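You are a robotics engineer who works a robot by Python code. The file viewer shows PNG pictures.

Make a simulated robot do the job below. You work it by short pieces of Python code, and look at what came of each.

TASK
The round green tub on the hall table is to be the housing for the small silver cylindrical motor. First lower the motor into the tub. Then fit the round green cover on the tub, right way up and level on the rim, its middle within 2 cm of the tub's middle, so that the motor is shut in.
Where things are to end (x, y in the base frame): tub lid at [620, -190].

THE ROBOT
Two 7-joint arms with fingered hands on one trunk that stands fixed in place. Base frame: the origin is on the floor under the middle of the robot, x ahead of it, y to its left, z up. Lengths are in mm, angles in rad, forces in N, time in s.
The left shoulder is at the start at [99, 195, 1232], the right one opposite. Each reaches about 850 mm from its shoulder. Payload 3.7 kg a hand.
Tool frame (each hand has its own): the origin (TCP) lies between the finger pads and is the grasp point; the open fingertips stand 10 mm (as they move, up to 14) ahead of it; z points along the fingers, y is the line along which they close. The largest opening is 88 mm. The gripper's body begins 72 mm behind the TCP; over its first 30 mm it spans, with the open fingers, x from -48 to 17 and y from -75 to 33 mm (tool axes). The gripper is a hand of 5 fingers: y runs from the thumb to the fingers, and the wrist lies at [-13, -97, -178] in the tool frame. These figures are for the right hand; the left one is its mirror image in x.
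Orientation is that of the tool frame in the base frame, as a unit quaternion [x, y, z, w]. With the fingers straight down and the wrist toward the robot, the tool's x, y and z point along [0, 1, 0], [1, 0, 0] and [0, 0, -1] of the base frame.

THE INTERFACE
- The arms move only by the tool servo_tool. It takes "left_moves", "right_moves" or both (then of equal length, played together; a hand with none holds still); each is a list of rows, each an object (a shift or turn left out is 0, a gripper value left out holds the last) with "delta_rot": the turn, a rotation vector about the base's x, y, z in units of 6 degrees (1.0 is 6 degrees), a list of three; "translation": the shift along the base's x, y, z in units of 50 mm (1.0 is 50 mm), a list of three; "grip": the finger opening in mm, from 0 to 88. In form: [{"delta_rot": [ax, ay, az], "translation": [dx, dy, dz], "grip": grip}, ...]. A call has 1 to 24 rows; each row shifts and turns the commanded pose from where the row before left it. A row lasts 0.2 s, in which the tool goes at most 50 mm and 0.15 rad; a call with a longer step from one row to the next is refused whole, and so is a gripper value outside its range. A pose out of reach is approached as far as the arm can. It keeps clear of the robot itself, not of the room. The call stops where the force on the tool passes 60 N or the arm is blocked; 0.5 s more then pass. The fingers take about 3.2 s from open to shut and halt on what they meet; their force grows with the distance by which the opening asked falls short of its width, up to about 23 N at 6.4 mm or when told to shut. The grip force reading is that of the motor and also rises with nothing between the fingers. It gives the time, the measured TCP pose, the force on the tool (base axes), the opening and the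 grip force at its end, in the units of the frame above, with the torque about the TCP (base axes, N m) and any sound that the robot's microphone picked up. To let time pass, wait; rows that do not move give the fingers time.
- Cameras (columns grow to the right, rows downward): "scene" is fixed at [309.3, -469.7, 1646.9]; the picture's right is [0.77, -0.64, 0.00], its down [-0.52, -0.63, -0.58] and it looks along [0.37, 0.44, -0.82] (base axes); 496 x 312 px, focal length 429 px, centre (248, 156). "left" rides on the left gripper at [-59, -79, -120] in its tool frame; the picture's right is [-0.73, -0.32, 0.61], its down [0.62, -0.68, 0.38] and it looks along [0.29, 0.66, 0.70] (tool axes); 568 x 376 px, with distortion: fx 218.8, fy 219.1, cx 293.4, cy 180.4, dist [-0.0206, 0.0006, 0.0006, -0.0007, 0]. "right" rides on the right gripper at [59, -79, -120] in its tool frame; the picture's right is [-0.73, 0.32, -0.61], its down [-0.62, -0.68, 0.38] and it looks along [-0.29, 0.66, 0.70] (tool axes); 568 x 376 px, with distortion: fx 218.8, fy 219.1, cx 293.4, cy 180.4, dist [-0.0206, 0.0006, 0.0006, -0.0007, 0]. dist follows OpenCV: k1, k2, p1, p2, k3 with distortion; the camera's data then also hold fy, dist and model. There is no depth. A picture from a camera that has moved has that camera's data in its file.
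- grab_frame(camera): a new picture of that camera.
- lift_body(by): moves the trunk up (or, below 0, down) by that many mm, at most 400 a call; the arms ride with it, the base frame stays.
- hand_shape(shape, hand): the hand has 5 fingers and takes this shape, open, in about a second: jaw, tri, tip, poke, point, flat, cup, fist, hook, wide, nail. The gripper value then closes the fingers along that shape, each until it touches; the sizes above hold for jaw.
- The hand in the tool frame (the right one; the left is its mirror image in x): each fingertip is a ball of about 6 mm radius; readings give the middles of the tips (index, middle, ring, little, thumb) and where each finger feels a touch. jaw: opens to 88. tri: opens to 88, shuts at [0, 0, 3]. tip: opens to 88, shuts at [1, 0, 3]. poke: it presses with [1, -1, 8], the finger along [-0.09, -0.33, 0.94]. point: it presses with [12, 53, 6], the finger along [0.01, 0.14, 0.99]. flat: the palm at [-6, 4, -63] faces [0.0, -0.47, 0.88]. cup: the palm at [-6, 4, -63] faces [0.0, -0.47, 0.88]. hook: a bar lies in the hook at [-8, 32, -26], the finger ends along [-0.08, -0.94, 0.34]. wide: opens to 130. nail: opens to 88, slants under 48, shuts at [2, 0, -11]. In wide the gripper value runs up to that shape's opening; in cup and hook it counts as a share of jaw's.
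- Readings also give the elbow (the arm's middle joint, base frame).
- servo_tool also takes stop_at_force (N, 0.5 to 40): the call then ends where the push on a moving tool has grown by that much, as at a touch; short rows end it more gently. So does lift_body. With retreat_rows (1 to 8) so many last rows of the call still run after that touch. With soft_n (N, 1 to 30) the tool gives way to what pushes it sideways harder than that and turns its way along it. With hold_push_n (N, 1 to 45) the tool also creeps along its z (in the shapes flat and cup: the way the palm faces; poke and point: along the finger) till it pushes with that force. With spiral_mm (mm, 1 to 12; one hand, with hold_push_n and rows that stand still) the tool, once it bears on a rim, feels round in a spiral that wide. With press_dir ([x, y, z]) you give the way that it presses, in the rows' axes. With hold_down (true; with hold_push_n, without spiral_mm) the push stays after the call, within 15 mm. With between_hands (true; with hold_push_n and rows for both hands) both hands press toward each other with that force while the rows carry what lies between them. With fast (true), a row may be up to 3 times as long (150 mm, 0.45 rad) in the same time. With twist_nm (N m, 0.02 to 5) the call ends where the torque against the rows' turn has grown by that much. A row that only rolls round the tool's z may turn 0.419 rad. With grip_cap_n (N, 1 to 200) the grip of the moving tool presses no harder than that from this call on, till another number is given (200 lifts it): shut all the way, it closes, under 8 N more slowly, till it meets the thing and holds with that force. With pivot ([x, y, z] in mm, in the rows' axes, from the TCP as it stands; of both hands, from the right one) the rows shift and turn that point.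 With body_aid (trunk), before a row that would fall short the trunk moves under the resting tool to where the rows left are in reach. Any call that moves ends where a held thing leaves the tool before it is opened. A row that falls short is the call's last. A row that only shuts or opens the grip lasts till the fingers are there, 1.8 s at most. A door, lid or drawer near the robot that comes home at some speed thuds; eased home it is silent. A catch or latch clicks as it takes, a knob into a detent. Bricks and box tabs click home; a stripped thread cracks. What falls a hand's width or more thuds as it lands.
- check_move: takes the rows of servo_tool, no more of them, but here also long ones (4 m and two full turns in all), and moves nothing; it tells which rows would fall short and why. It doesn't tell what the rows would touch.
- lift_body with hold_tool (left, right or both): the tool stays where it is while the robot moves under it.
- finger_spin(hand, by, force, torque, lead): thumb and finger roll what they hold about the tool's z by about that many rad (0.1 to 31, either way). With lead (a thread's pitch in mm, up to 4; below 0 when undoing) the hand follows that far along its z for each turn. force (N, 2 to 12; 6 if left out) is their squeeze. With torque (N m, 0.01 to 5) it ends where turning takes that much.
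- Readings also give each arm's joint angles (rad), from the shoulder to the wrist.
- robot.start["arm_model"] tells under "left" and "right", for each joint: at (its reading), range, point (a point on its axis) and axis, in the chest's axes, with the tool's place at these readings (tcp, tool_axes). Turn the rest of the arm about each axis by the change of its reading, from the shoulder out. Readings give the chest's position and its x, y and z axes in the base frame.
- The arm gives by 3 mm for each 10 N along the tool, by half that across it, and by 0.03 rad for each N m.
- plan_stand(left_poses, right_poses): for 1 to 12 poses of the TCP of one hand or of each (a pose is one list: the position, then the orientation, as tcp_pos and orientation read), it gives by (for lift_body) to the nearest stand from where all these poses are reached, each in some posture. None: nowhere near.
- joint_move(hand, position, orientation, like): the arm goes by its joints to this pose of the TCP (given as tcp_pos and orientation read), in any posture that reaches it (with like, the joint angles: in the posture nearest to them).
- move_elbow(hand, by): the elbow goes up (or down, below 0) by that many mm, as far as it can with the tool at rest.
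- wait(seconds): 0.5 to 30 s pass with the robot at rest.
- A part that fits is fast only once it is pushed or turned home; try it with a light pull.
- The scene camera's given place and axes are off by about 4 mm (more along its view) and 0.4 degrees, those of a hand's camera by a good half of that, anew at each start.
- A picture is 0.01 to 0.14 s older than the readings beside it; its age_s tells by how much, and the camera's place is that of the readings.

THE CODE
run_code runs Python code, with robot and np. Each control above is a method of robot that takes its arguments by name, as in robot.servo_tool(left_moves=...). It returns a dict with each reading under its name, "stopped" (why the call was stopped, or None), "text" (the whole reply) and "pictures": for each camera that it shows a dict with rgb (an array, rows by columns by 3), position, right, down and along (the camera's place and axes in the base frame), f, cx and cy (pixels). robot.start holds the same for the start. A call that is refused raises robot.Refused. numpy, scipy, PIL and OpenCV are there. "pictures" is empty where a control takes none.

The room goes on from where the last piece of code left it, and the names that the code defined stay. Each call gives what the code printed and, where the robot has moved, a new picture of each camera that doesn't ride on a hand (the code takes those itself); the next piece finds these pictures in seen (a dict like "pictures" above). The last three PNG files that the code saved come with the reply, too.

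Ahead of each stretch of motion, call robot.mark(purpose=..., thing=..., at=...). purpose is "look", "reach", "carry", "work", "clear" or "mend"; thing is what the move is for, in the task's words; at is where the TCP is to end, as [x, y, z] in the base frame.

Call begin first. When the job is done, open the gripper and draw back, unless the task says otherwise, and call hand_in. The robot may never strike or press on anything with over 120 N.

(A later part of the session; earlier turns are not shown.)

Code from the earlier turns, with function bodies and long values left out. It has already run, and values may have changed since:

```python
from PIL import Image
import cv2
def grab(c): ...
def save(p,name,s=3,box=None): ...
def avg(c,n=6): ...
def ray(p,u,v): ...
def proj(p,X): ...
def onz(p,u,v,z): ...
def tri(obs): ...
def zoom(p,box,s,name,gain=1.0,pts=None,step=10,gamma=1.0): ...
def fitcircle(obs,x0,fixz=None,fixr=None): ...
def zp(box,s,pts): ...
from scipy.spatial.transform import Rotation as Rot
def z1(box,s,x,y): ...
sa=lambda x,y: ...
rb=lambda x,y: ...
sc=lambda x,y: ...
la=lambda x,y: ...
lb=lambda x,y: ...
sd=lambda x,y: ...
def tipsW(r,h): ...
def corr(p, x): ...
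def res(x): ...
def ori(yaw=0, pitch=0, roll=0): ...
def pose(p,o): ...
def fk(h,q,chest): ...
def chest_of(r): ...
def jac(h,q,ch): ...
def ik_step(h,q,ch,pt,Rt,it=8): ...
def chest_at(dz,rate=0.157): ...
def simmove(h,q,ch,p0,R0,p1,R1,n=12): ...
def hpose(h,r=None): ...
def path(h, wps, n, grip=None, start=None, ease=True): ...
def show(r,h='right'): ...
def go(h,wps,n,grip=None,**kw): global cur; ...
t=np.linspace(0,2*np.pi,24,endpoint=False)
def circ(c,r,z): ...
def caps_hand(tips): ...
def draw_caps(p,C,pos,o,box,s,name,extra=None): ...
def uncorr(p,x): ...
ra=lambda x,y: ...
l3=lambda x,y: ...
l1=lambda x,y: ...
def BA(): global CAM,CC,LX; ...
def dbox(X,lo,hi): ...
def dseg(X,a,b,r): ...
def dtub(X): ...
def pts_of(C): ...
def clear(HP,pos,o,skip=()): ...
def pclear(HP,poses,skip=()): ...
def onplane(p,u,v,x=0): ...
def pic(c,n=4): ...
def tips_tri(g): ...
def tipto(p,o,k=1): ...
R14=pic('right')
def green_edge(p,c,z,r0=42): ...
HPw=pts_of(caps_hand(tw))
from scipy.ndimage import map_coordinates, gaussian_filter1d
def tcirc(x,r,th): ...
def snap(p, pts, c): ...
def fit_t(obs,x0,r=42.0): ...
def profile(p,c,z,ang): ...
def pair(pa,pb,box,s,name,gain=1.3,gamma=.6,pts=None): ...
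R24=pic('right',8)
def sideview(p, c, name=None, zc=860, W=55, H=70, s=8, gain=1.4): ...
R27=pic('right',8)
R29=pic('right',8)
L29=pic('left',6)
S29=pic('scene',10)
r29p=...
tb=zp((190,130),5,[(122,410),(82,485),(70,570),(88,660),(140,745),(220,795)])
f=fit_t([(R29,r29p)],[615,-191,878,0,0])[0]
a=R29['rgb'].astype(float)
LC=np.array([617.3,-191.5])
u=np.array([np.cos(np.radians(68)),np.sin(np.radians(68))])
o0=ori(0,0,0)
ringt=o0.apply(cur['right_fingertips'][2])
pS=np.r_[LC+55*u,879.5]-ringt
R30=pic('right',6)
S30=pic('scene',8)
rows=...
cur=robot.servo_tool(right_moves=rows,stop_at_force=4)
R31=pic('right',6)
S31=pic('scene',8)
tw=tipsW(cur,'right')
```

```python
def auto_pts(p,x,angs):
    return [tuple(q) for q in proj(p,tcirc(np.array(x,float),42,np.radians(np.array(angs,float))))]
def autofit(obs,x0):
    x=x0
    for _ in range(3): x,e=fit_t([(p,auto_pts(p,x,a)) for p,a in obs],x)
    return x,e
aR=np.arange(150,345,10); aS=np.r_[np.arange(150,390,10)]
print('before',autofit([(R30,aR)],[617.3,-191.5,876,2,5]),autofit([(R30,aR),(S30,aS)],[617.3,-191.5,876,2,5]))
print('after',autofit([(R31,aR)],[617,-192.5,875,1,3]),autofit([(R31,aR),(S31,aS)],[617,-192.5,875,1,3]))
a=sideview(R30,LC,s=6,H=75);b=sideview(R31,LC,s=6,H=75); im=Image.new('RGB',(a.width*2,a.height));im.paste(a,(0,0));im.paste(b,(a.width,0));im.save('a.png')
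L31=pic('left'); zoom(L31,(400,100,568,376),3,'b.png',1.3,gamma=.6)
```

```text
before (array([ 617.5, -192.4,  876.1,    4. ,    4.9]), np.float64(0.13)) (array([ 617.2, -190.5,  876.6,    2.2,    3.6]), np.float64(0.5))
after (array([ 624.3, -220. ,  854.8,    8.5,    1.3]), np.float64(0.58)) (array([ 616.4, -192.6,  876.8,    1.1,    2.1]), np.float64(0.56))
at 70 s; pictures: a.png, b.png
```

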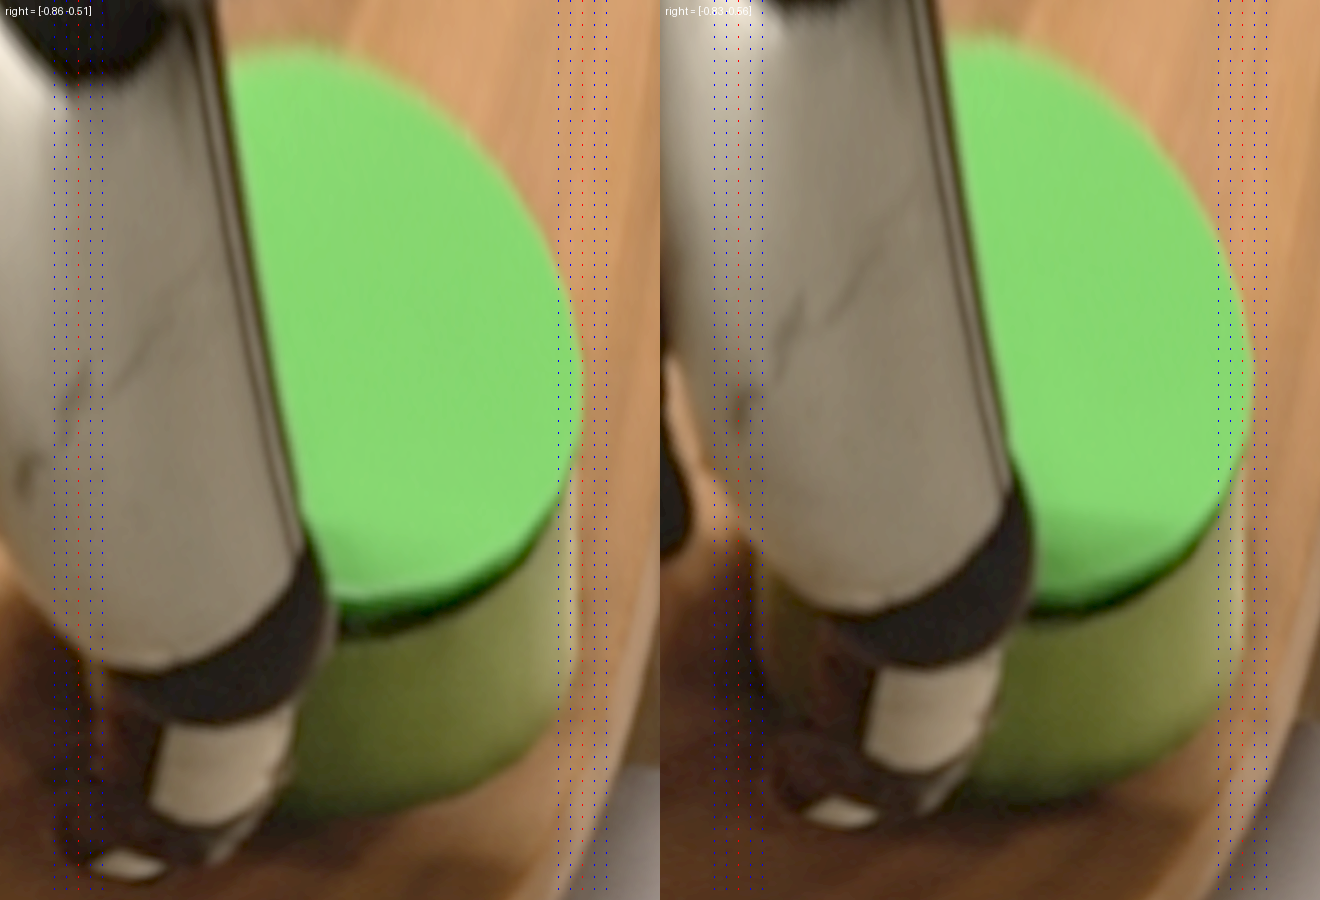

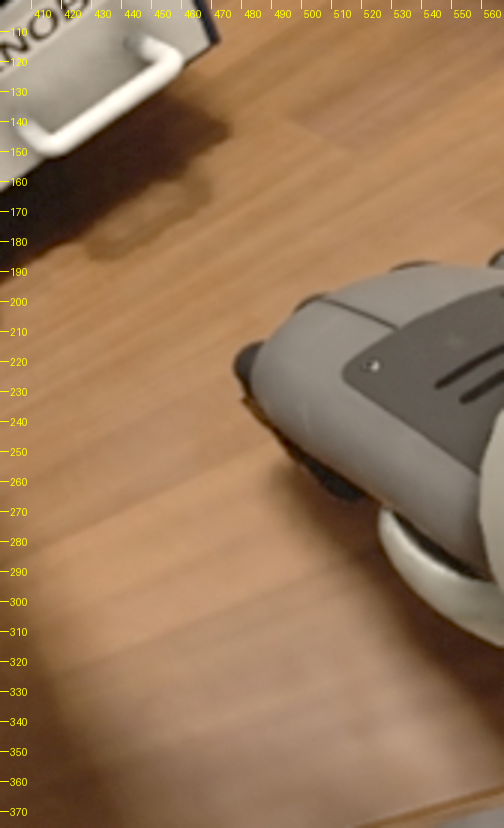

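```python
robot.mark(purpose='work',thing='round green cover',at=[617,-186,884])
p,_=hpose('right')
go('right',[(p+[1,0,11],o0),([617,-186,895],o0)],7)
R32=pic('right',8);S32=pic('scene',8);L32=pic('left',6)
sideview(R32,np.array([616.6,-192.3]),'a.png',s=9,H=60)
zoom(R32,(190,130,400,340),5,'c.png',1.4,gamma=.6,pts=list(proj(R32,circ([616.6,-192.3],42,873))))
pair(L29,L32,(535,195,568,285),11,'b.png')
aR2=np.arange(30,260,10)
print('before',autofit([(R29,aR2)],[617.5,-191.7,875.7,2.9,5.2]),'now',autofit([(R32,aR2)],[616.8,-192.3,874.5,1,2]))
```

```text
time: 71.7
right_tcp_pos: [616.8, -187.1, 895.6]
right_orientation: [0.708, 0.706, 0.003, -0.001]
right_wrist_force: [-1.3, -0.5, 0.0]
right_wrist_torque: [0.03, 0.0, 0.0]
right_finger_gap: 30.8
right_gripper_force: 0.1
right_shape: wide
right_fingertips: [[4.8, 21.0, 3.0], [-9.3, 20.8, 2.9], [-22.8, 20.7, -0.1], [-35.4, 23.7, -10.4], [-0.4, -21.8, 1.7]]
right_joint angles: [0.862, 0.712, -0.73, 1.897, 0.504, -1.384, 0.778]
right_elbow: [294.5, -399.3, 1001.6]
right joints allow a turn about the tool's z of: [1.047, -3.665]
trunk travel left (down, up): [-224.0, 191.0]
chest position: [98.3, -0.1, 1208.9]
chest axes: [[0.9728, 0.0001, -0.2318], [0.0, 1.0, 0.0001], [0.2318, -0.0001, 0.9728]]
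stops so far: 1
before (array([ 617. , -191.7,  876.1,    4.5,    6.8]), np.float64(0.43)) now (array([ 616.2, -193.6,  874.8,    4.9,    4. ]), np.float64(0.46))
at 72 s; pictures: scene, a.png, c.png, b.png
```

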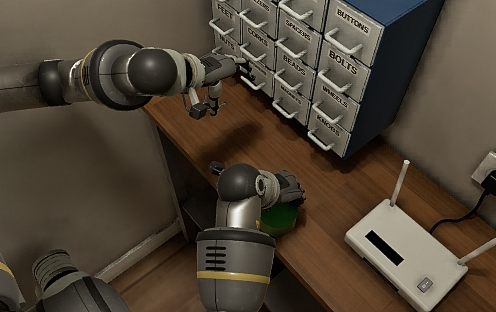

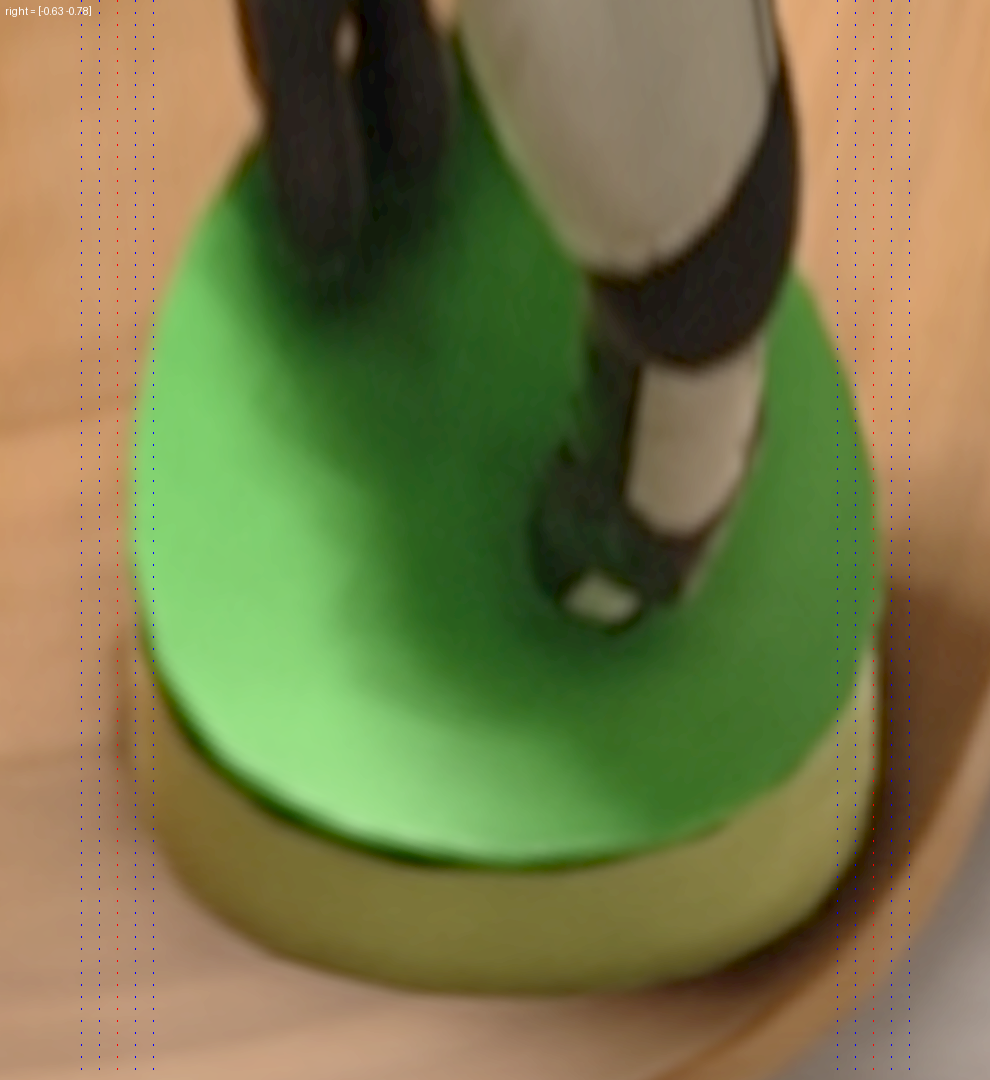

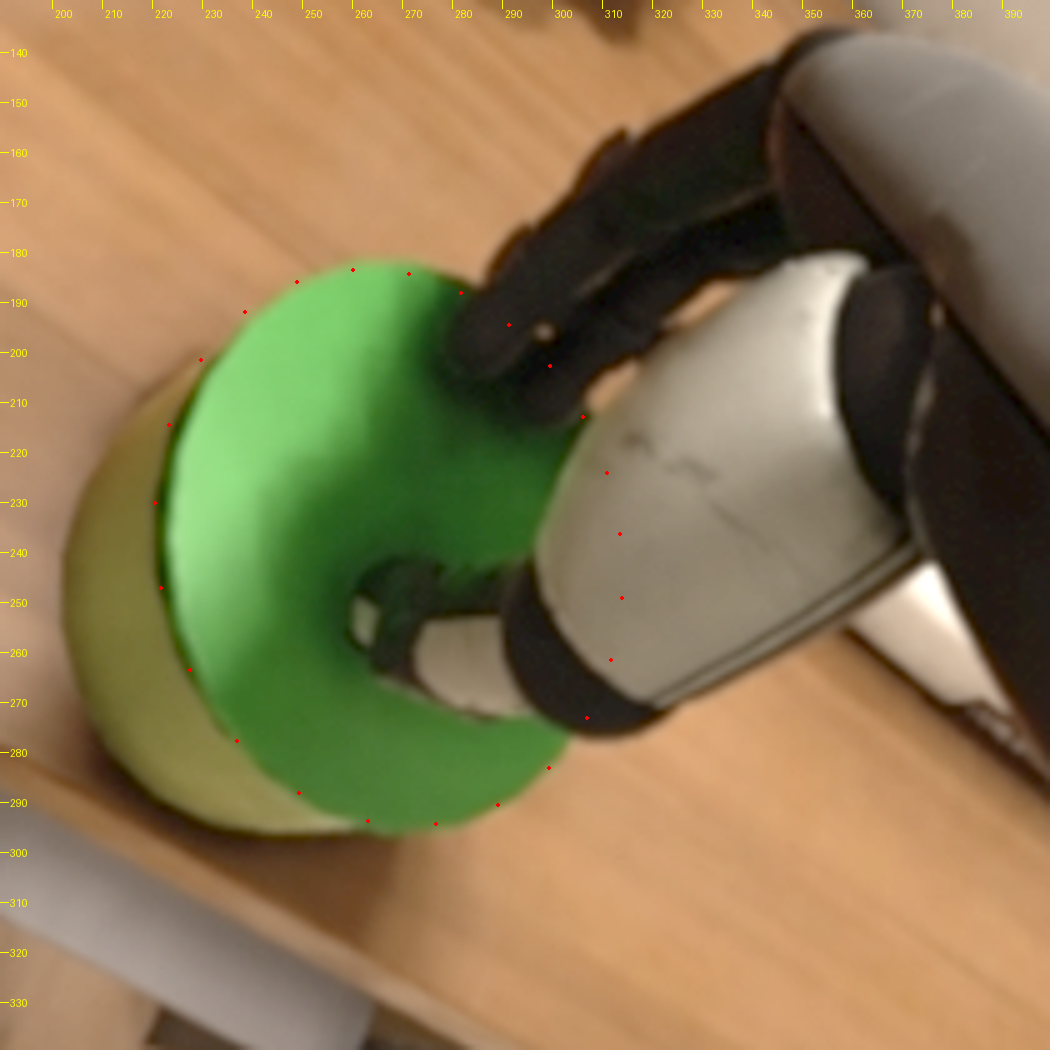

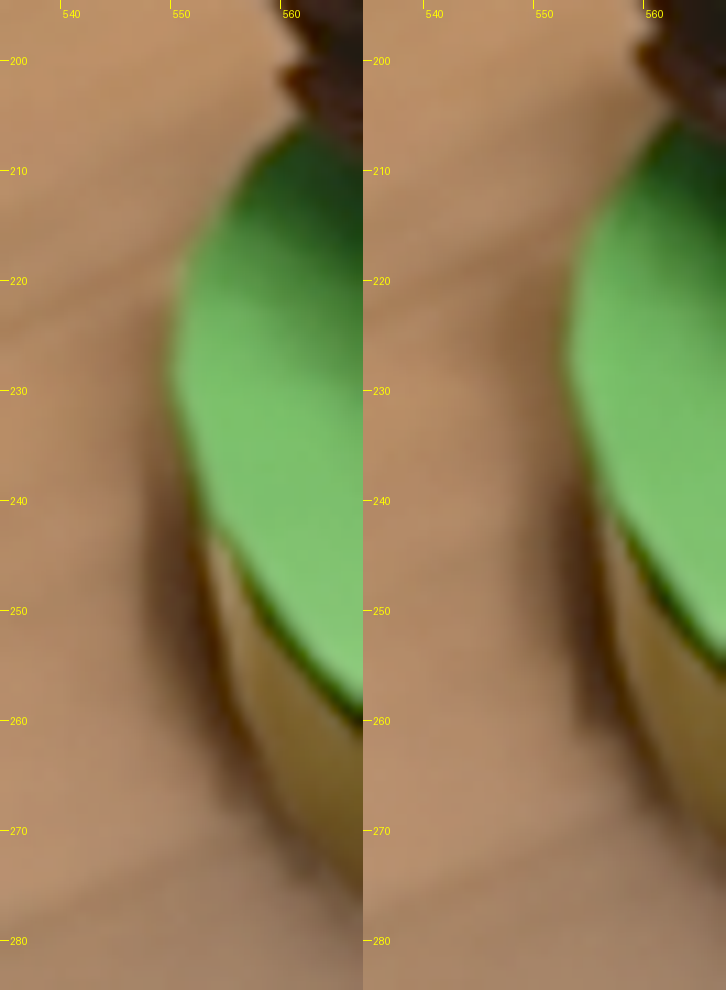

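```python
cur=robot.servo_tool(right_moves=[{'translation':[0,0,-4/50]}]+[{} for _ in range(8)],hold_push_n=14,press_dir=[0,0,-1]); show(cur)
R33=pic('right',8);S33=pic('scene',8);L33=pic('left',6)
sideview(R33,np.array([616.2,-193.3]),'a.png',s=9,H=60)
pair(S32,S33,(252,186,302,238),14,'c.png')
pair(L32,L33,(535,195,568,285),11,'b.png')
print('now',autofit([(R33,aR2)],[616.3,-193.3,874,1,1]))
```

```text
time: 73.9
right_tcp_pos: [618.6, -185.3, 887.9]
right_orientation: [0.708, 0.706, 0.009, 0.002]
right_wrist_force: [0.6, -0.1, 12.9]
right_mean force: [0.3, -0.44, 13.51]
right_wrist_torque: [0.02, -0.1, 0.0]
right_finger_gap: 27.7
right_gripper_force: 0.4
right_shape: wide
right_fingertips: [[5.1, 17.1, 2.4], [-9.0, 19.3, 2.6], [-22.8, 20.7, -0.1], [-35.4, 23.7, -10.4], [0.8, -15.2, 1.0]]
right_touch: [[8.2, 17.8, 9.0], [-7.1, 16.9, 9.0], -, -, [4.2, -17.1, 8.3]]
right_joint angles: [0.846, 0.71, -0.73, 1.887, 0.487, -1.354, 0.782]
right_elbow: [290.6, -395.8, 1000.3]
right joints allow a turn about the tool's z of: [1.047, -3.491]
trunk travel left (down, up): [-224.0, 191.0]
chest position: [98.7, 0.4, 1208.4]
chest axes: [[0.973, -0.0001, -0.2307], [0.0, 1.0, -0.0003], [0.2307, 0.0003, 0.973]]
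stops so far: 1
now (array([ 616.6, -193.7,  877.8,    1.4,    1.6]), np.float64(0.55))
at 74 s; pictures: scene, a.png, c.png, b.png
```

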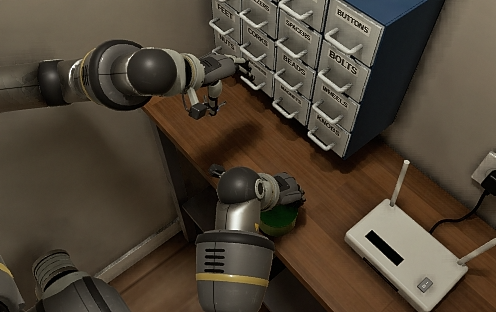

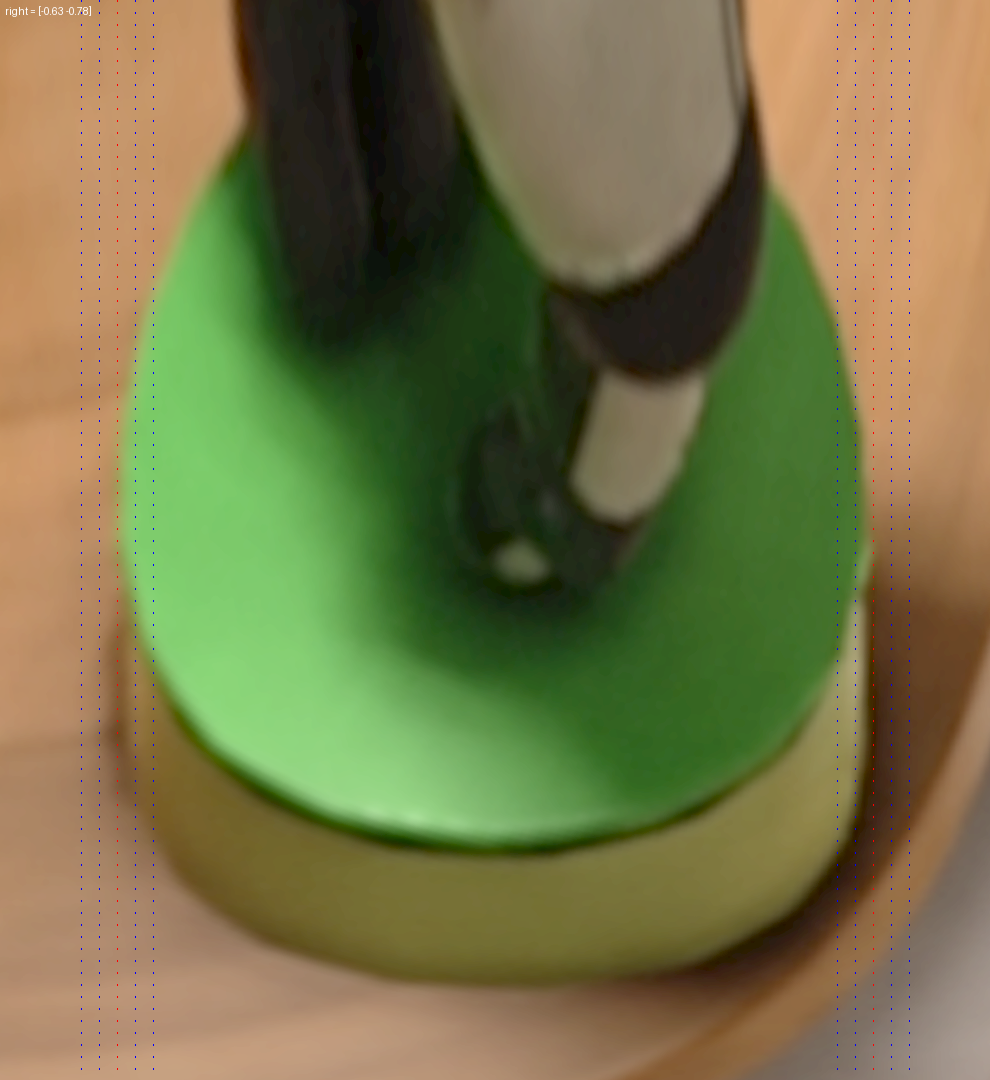

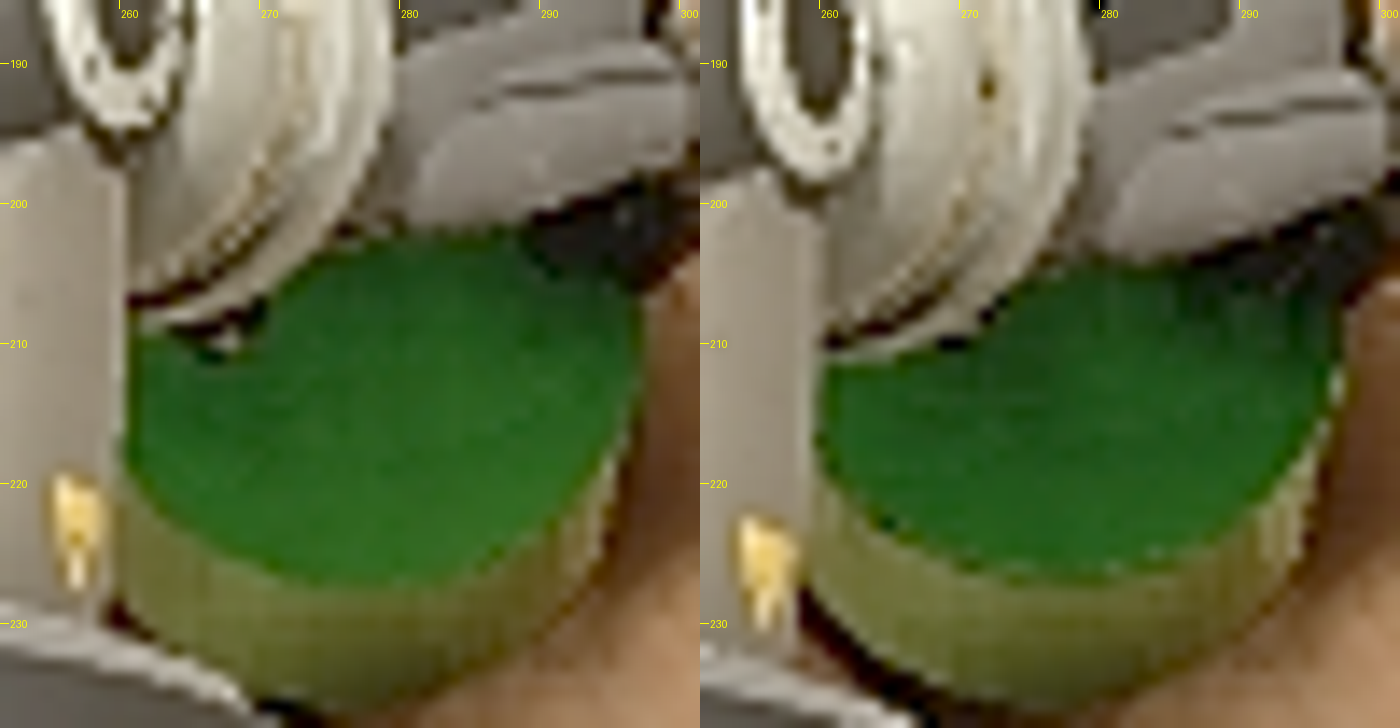

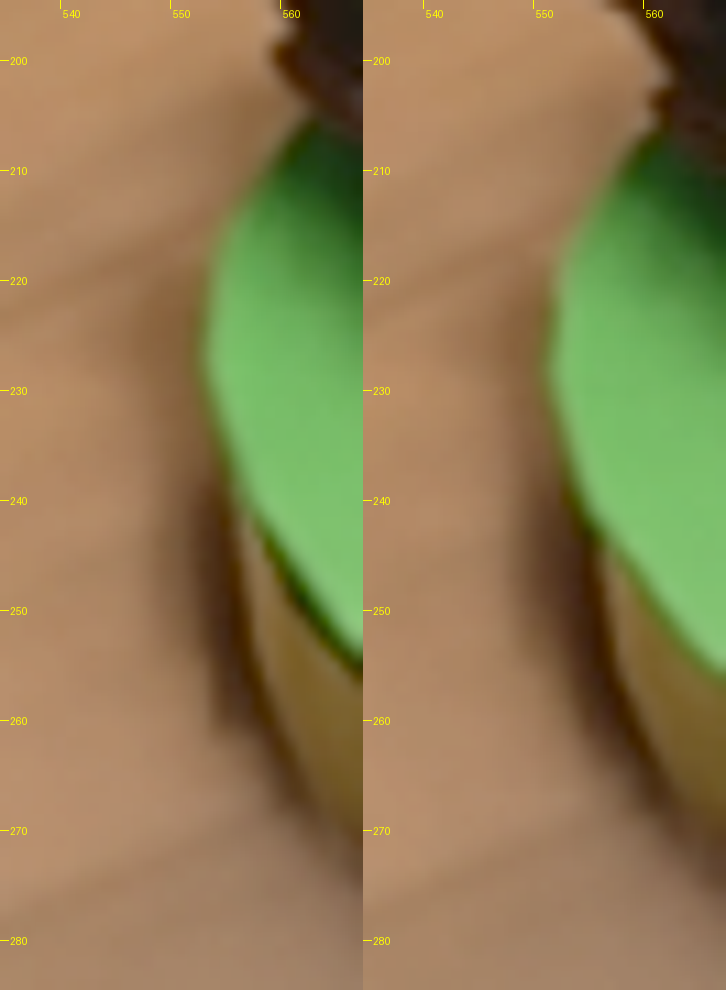

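```python
def sv_raw(p,c,zc=860,W=55,H=60,s=20):
    o=p['position']; d=np.r_[c,zc]-o; D=np.linalg.norm(d[:2]); az0=np.arctan2(d[1],d[0])
    lat=np.arange(-W,W,1/s); rng=np.arange(H,-H,-1/4)
    az=az0-np.arcsin(np.clip(lat/D,-1,1)); A,Rg=np.meshgrid(az,D+rng)
    X=np.stack([o[0]+Rg*np.cos(A),o[1]+Rg*np.sin(A),0*A+zc],-1); uv=proj(p,X.reshape(-1,3)).reshape(*A.shape,2).astype(np.float32)
    return cv2.remap(p['rgb'].astype(np.float32),uv[...,0],uv[...,1],cv2.INTER_CUBIC),lat,rng
tiles=[]
for nm,p,c in [('24',R24,[615.4,-190.5]),('27',R27,[615.4,-190.5]),('29',R29,[616.9,-191.3]),('32',R32,[616.2,-193.3]),('33',R33,[616.2,-193.3])]:
    im,lat,rng=sv_raw(p,np.array(c)); m=(rng<25)&(rng>-40)
    a=im[m][:,(lat>-47)&(lat<-36)];b=im[m][:,(lat>36)&(lat<47)]
    tl_=np.vstack([a[:,:218],b[:,:218]]); tl_=cv2.resize(tl_,None,fx=1.2,fy=1.8); tiles.append(tl_)
    G=im[...,1]-im[...,0]; Y=im.sum(-1)
    def edge(A,rows,lo,hi,sign):
        out=[]
        for r in np.where(rows)[0]:
            k=np.where((lat>lo)&(lat<hi))[0]; g=sign*gaussian_filter1d(A[r],6,order=1)[k]; out.append(lat[k[g.argmax()]])
        return np.array(out)
    ll_=edge(G,(rng<14)&(rng>-6),-46,-36,1); lr_=edge(-im[...,0],(rng<14)&(rng>-1),36,46,-1)
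    tl2=edge(Y,(rng<-14)&(rng>-22),-44,-38.5,1); tr2=edge(Y,(rng<-12)&(rng>-22),38.5,46,-1)
    L_,R_=np.sort(ll_)[:12].mean(),np.sort(lr_)[-12:].mean(); TL,TR=np.median(tl2),np.median(tr2)
    print(nm,'lid',round(L_,2),round(R_,2),'w',round(R_-L_,2),'tub',round(TL,2),round(TR,2),'w',round(TR-TL,2),'offset to far',round((TL+TR-L_-R_)/2,2))
Image.fromarray(np.clip((np.clip(np.hstack(tiles),0,255)/255)**.6*255*1.5,0,255).astype(np.uint8)).save('a.png')
zoom(R30,(295,265,365,340),14,'b.png',2.2,gamma=.45)
# inner and outer rim from the close picture
inn=zp((95,50),6,[(470,84),(590,86),(335,108),(222,175),(140,268),(95,390),(98,520),(150,650),(262,815),(410,920),(560,980),(730,998),(860,982),(975,930),(1045,868),(1100,775),(1122,660),(1118,560),(1075,430),(1005,320),(925,245),(830,178),(720,118)])
out=zp((95,50),6,[(455,56),(595,62),(315,80),(188,150),(100,245),(47,385),(50,545),(118,715),(235,850),(400,962),(555,1015),(735,1033),(870,1010),(985,955),(1060,885),(1120,785),(1143,665),(1140,555),(1092,422),(1020,305),(935,225),(838,158),(725,95)])
print('inner',fitcircle([(R14,inn)],[619,-189,870,38],fixz=870.2)); print('outer',fitcircle([(R14,out)],[619,-189,870,41],fixz=870.2))
```

```text
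24 lid -43.37 40.77 w 84.15 tub -41.15 40.85 w 82.0 offset to far 1.15
27 lid -41.33 41.95 w 83.28 tub -40.45 41.7 w 82.15 offset to far 0.32
29 lid -41.66 41.75 w 83.41 tub -41.25 41.1 w 82.35 offset to far -0.12
32 lid -41.82 41.78 w 83.6 tub -41.5 41.4 w 82.9 offset to far -0.03
33 lid -41.78 41.1 w 82.88 tub -40.8 40.8 w 81.6 offset to far 0.34
inner (array([ 620.4, -189.4,  870.3,   38.7]), array([-0.2,  0.3,  0.5,  0.1,  0.3,  0.5,  0.2, -1.2,  0.2, -0.3, -0.2,
       -0.5,  0.3,  0.7,  0.7,  0.3, -0.6, -0.3, -0.2,  0.2, -0.6, -0.7,
        0.4]))
outer (array([ 620.4, -189.3,  870. ,   41.1]), array([-0.3,  0.2,  0.1, -0.4, -0.3, -0.2,  0.2,  0.7,  0.3,  0. , -0.5,
       -0.3,  0.1,  0.3, -0.1, -0.1, -0.6,  0.2,  0.1,  0.7,  0.1, -0.4,
        0.7]))
at 74 s; pictures: a.png, b.png
```

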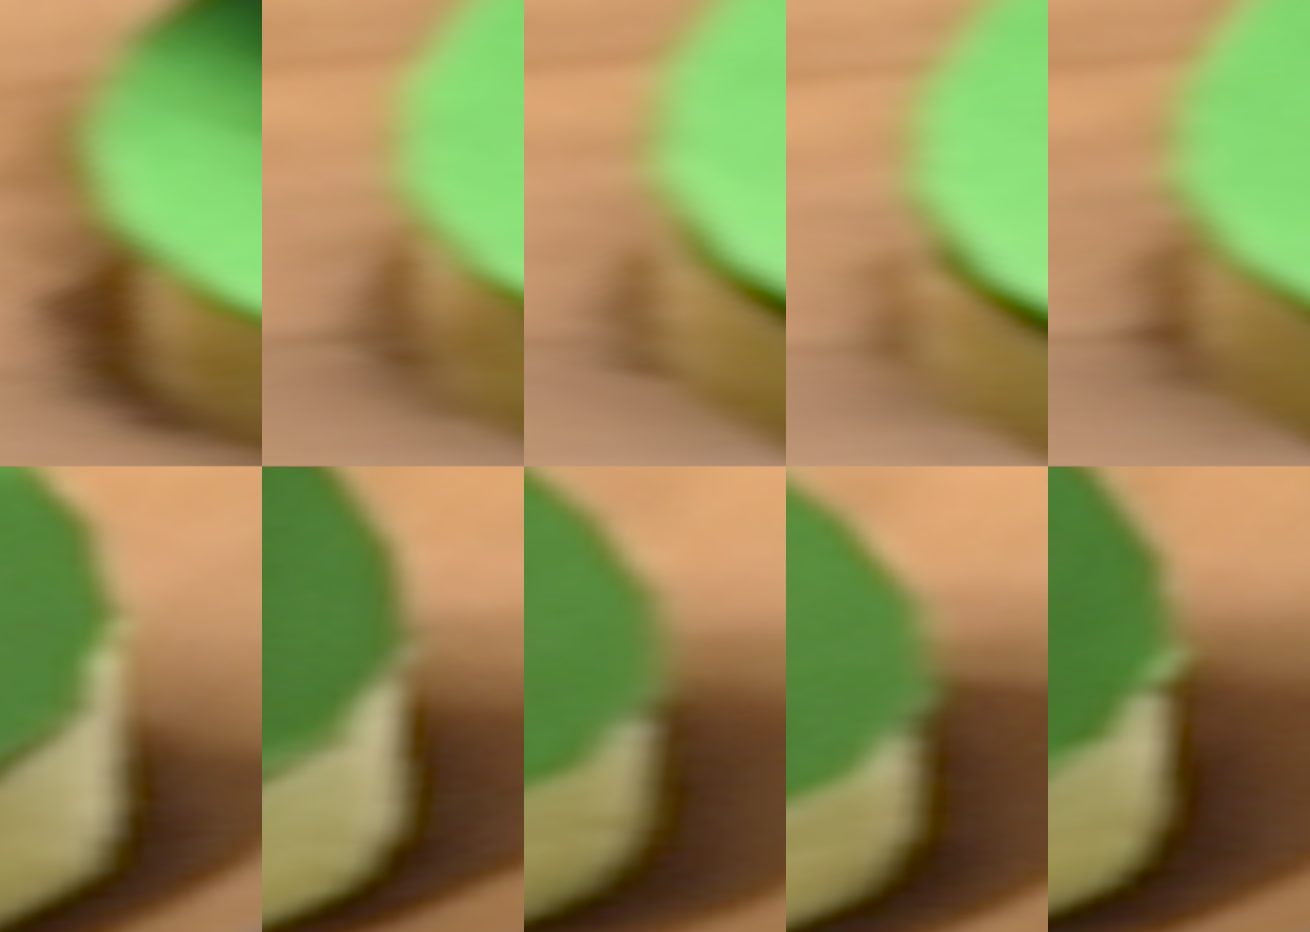

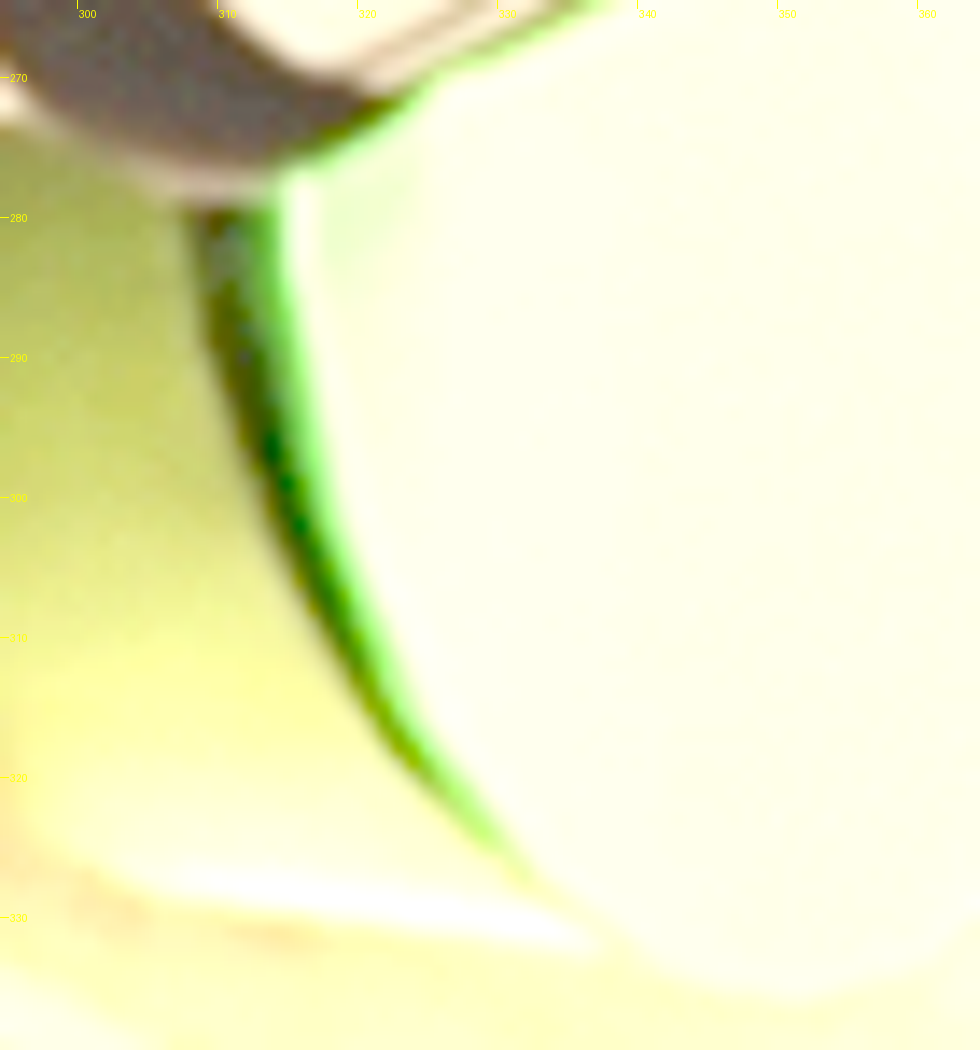

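```python
rows=[{'translation':[-.4/50,-.6/50,0]} for _ in range(10)]+[{},{}]
cur=robot.servo_tool(right_moves=rows,hold_push_n=16,press_dir=[0,0,-1]); show(cur)
R34=pic('right',8);S34=pic('scene',8);L34=pic('left',6)
sideview(R34,np.array([616.2,-193.3]),'a.png',s=9,H=60)
pair(S33,S34,(252,186,302,238),14,'c.png')
pair(L33,L34,(535,195,568,285),11,'b.png')
print('now',autofit([(R34,aR2)],[616,-194,876,1,1]))
```

```text
time: 76.5
right_tcp_pos: [615.0, -190.3, 888.4]
right_orientation: [0.707, 0.707, 0.013, 0.003]
right_wrist_force: [1.8, 2.9, 15.7]
right_mean force: [1.59, 2.62, 14.93]
right_wrist_torque: [0.11, -0.22, 0.04]
right_finger_gap: 28.8
right_gripper_force: 0.6
right_shape: wide
right_fingertips: [[4.9, 18.7, 2.9], [-9.0, 20.2, 3.7], [-22.8, 20.7, -0.1], [-35.4, 23.7, -10.4], [1.4, -18.2, 2.4]]
right_touch: [[9.1, 19.9, 9.1], [-5.8, 18.3, 10.4], -, -, [3.6, -21.1, 9.2]]
right_joint angles: [0.833, 0.728, -0.721, 1.904, 0.49, -1.34, 0.782]
right_elbow: [285.0, -401.9, 996.5]
right joints allow a turn about the tool's z of: [1.047, -3.491]
trunk travel left (down, up): [-224.0, 191.0]
chest position: [98.7, 0.7, 1208.4]
chest axes: [[0.973, -0.0001, -0.2308], [0.0, 1.0, -0.0006], [0.2308, 0.0006, 0.973]]
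stops so far: 1
now (array([ 616.2, -194.1,  876.6,    2.3,    3.2]), np.float64(0.85))
at 77 s; pictures: scene, a.png, c.png, b.png
```

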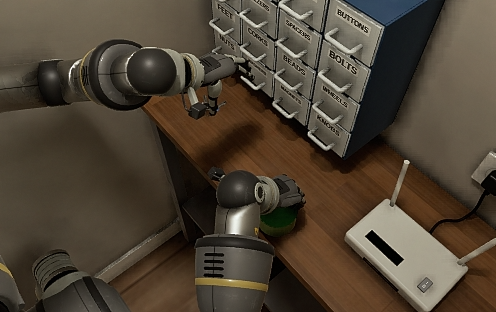

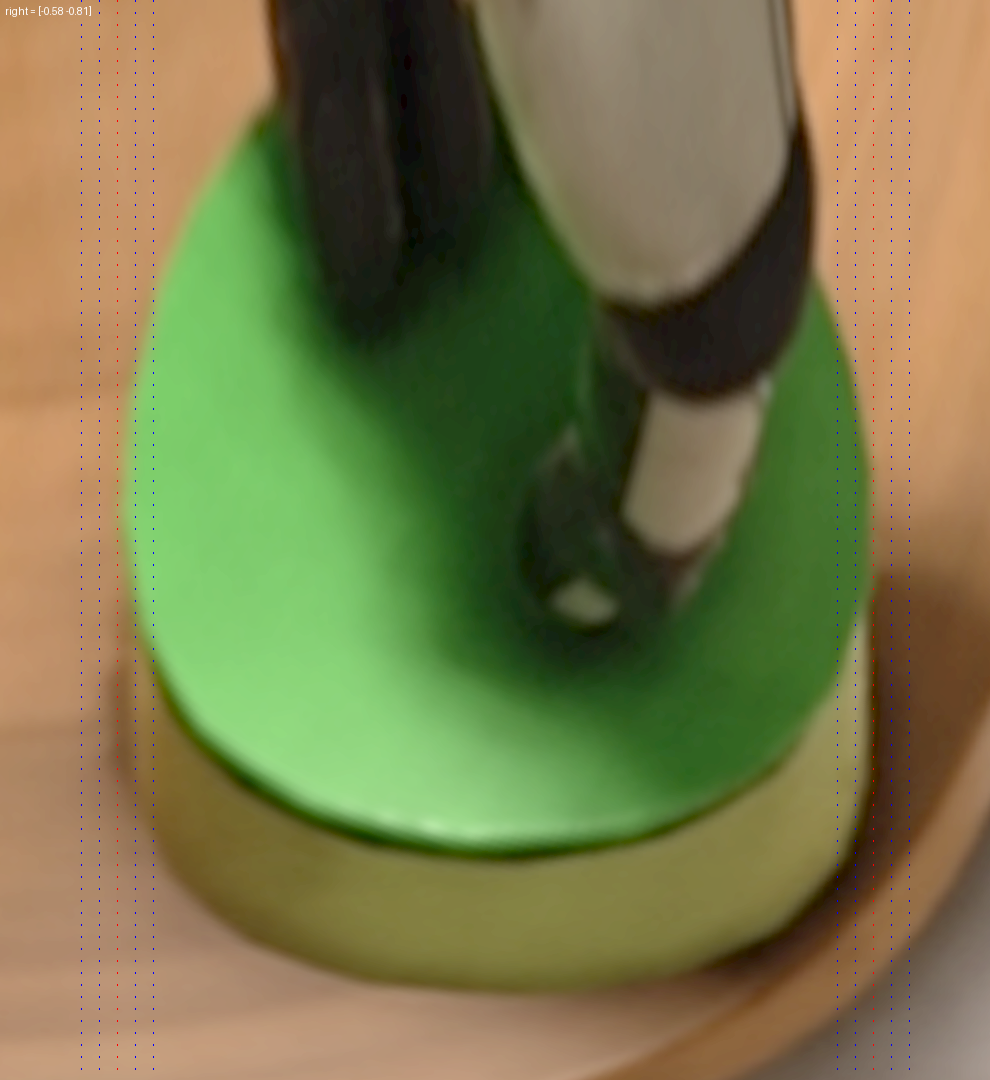

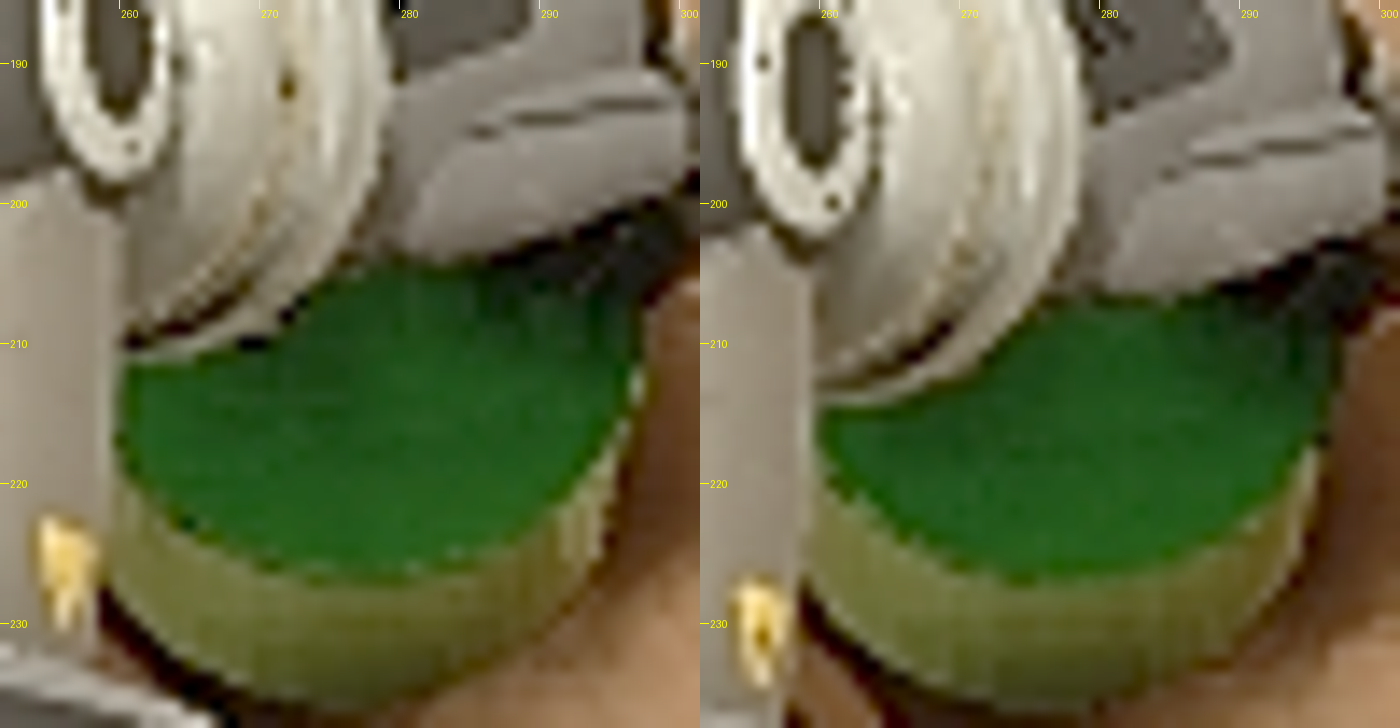

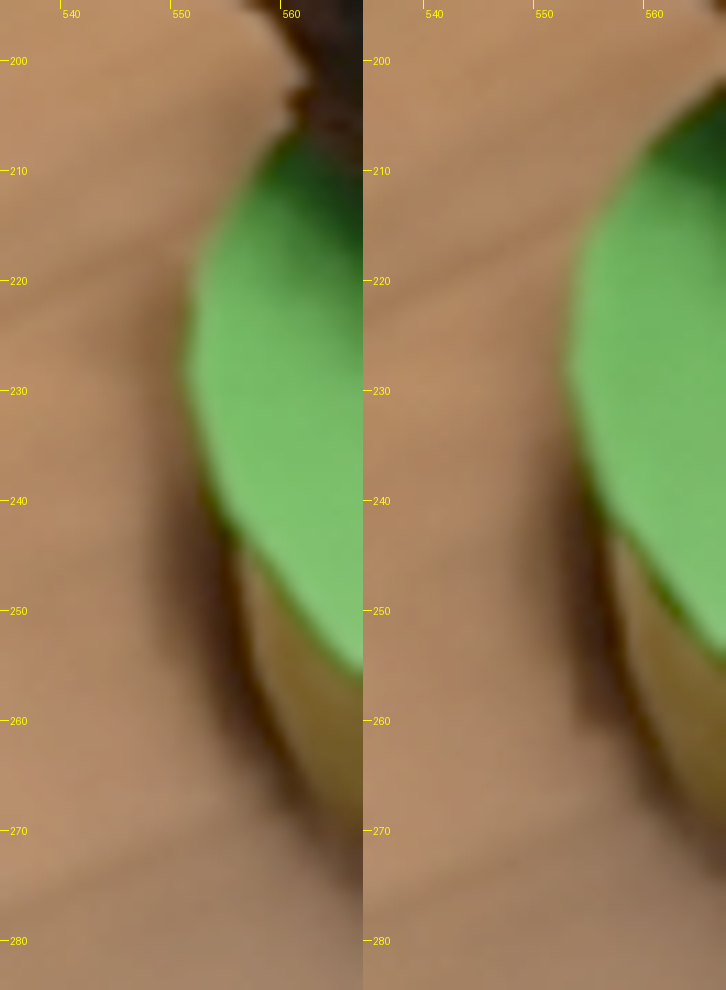

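```python
TC=np.array([616.,-193.8]); oS=ori(55,12.5,0)
pQ=np.r_[TC,872.2]+Rot.from_euler('z',55,degrees=True).apply([0,2,0])
robot.mark(purpose='mend',thing='round green cover',at=[float(v) for v in pQ.round()])
p,o=hpose('right')
r1,ps1=path('right',[(pQ+[0,0,32],oS)],12,100,start=(p+[0,0,10],o)); r2,ps2=path('right',[(pQ,oS)],4,start=(pQ+[0,0,32],oS))
c=robot.check_move(right_moves=[{'translation':[0,0,.4]}]+r1+r2); print(c['text']); print(max(np.linalg.norm(r['delta_rot']) for r in r1))
print(pclear(HPw,ps1+ps2))
if 'every row is in reach' in c['text']:
    cur=robot.servo_tool(right_moves=[{'translation':[0,0,z/50]} for z in (7,8,7)]); print(cur['right_tcp_pos'],cur['right_wrist_force'])
    go('right',[(pQ+[0,0,32],oS)],13,100)
    R35=pic('right',8);S35=pic('scene',8);L35=pic('left',6)
    sideview(R35,TC,'a.png',s=9,H=60)
    zoom(R35,(170,130,400,360),4,'c.png',1.4,gamma=.6,pts=list(proj(R35,circ(TC,42,873.5))))
```

```text
every row is in reach
right fingertips at the last pose, as now bent (base frame): [[619.0, -177.0, 873.0], [631.0, -184.0, 873.0], [643.0, -192.0, 877.0], [653.0, -199.0, 887.0], [602.0, -209.0, 867.0]]
1.0565657164305966
{'cab': (106.4, 'dist3'), 'handle': (75.4, 'dist3'), 'ant': (161.3, 'dist3'), 'router': (95.7, 'dist3'), 'tub': (8.5, 'dist0'), 'wall': (263.4, 'dist3'), 'table': (23.0, 'thumb1')}
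[613.0, -193.5, 900.1] [0.2, 0.6, -0.1]
time: 80.8
right_tcp_pos: [613.7, -192.2, 904.3]
right_orientation: [0.301, 0.948, 0.102, 0.034]
right_wrist_force: [0.0, 1.1, -0.2]
right_wrist_torque: [0.01, -0.02, -0.01]
right_finger_gap: 100.9
right_gripper_force: 0.0
right_shape: wide
right_fingertips: [[5.4, 55.4, -1.5], [-9.1, 55.6, 0.7], [-23.0, 55.4, -2.9], [-36.0, 53.8, -20.0], [0.5, -57.7, -2.3]]
right_joint angles: [0.871, 0.892, -0.709, 1.703, 1.45, -0.906, -0.541]
right_elbow: [273.7, -443.4, 1038.4]
right joints allow a turn about the tool's z of: [2.094, -2.618]
trunk travel left (down, up): [-224.0, 191.0]
chest position: [99.7, 0.2, 1209.1]
chest axes: [[0.9727, 0.0, -0.2319], [0.0, 1.0, 0.0], [0.2319, 0.0, 0.9727]]
stops so far: 1
at 81 s; pictures: scene, a.png, c.png
```

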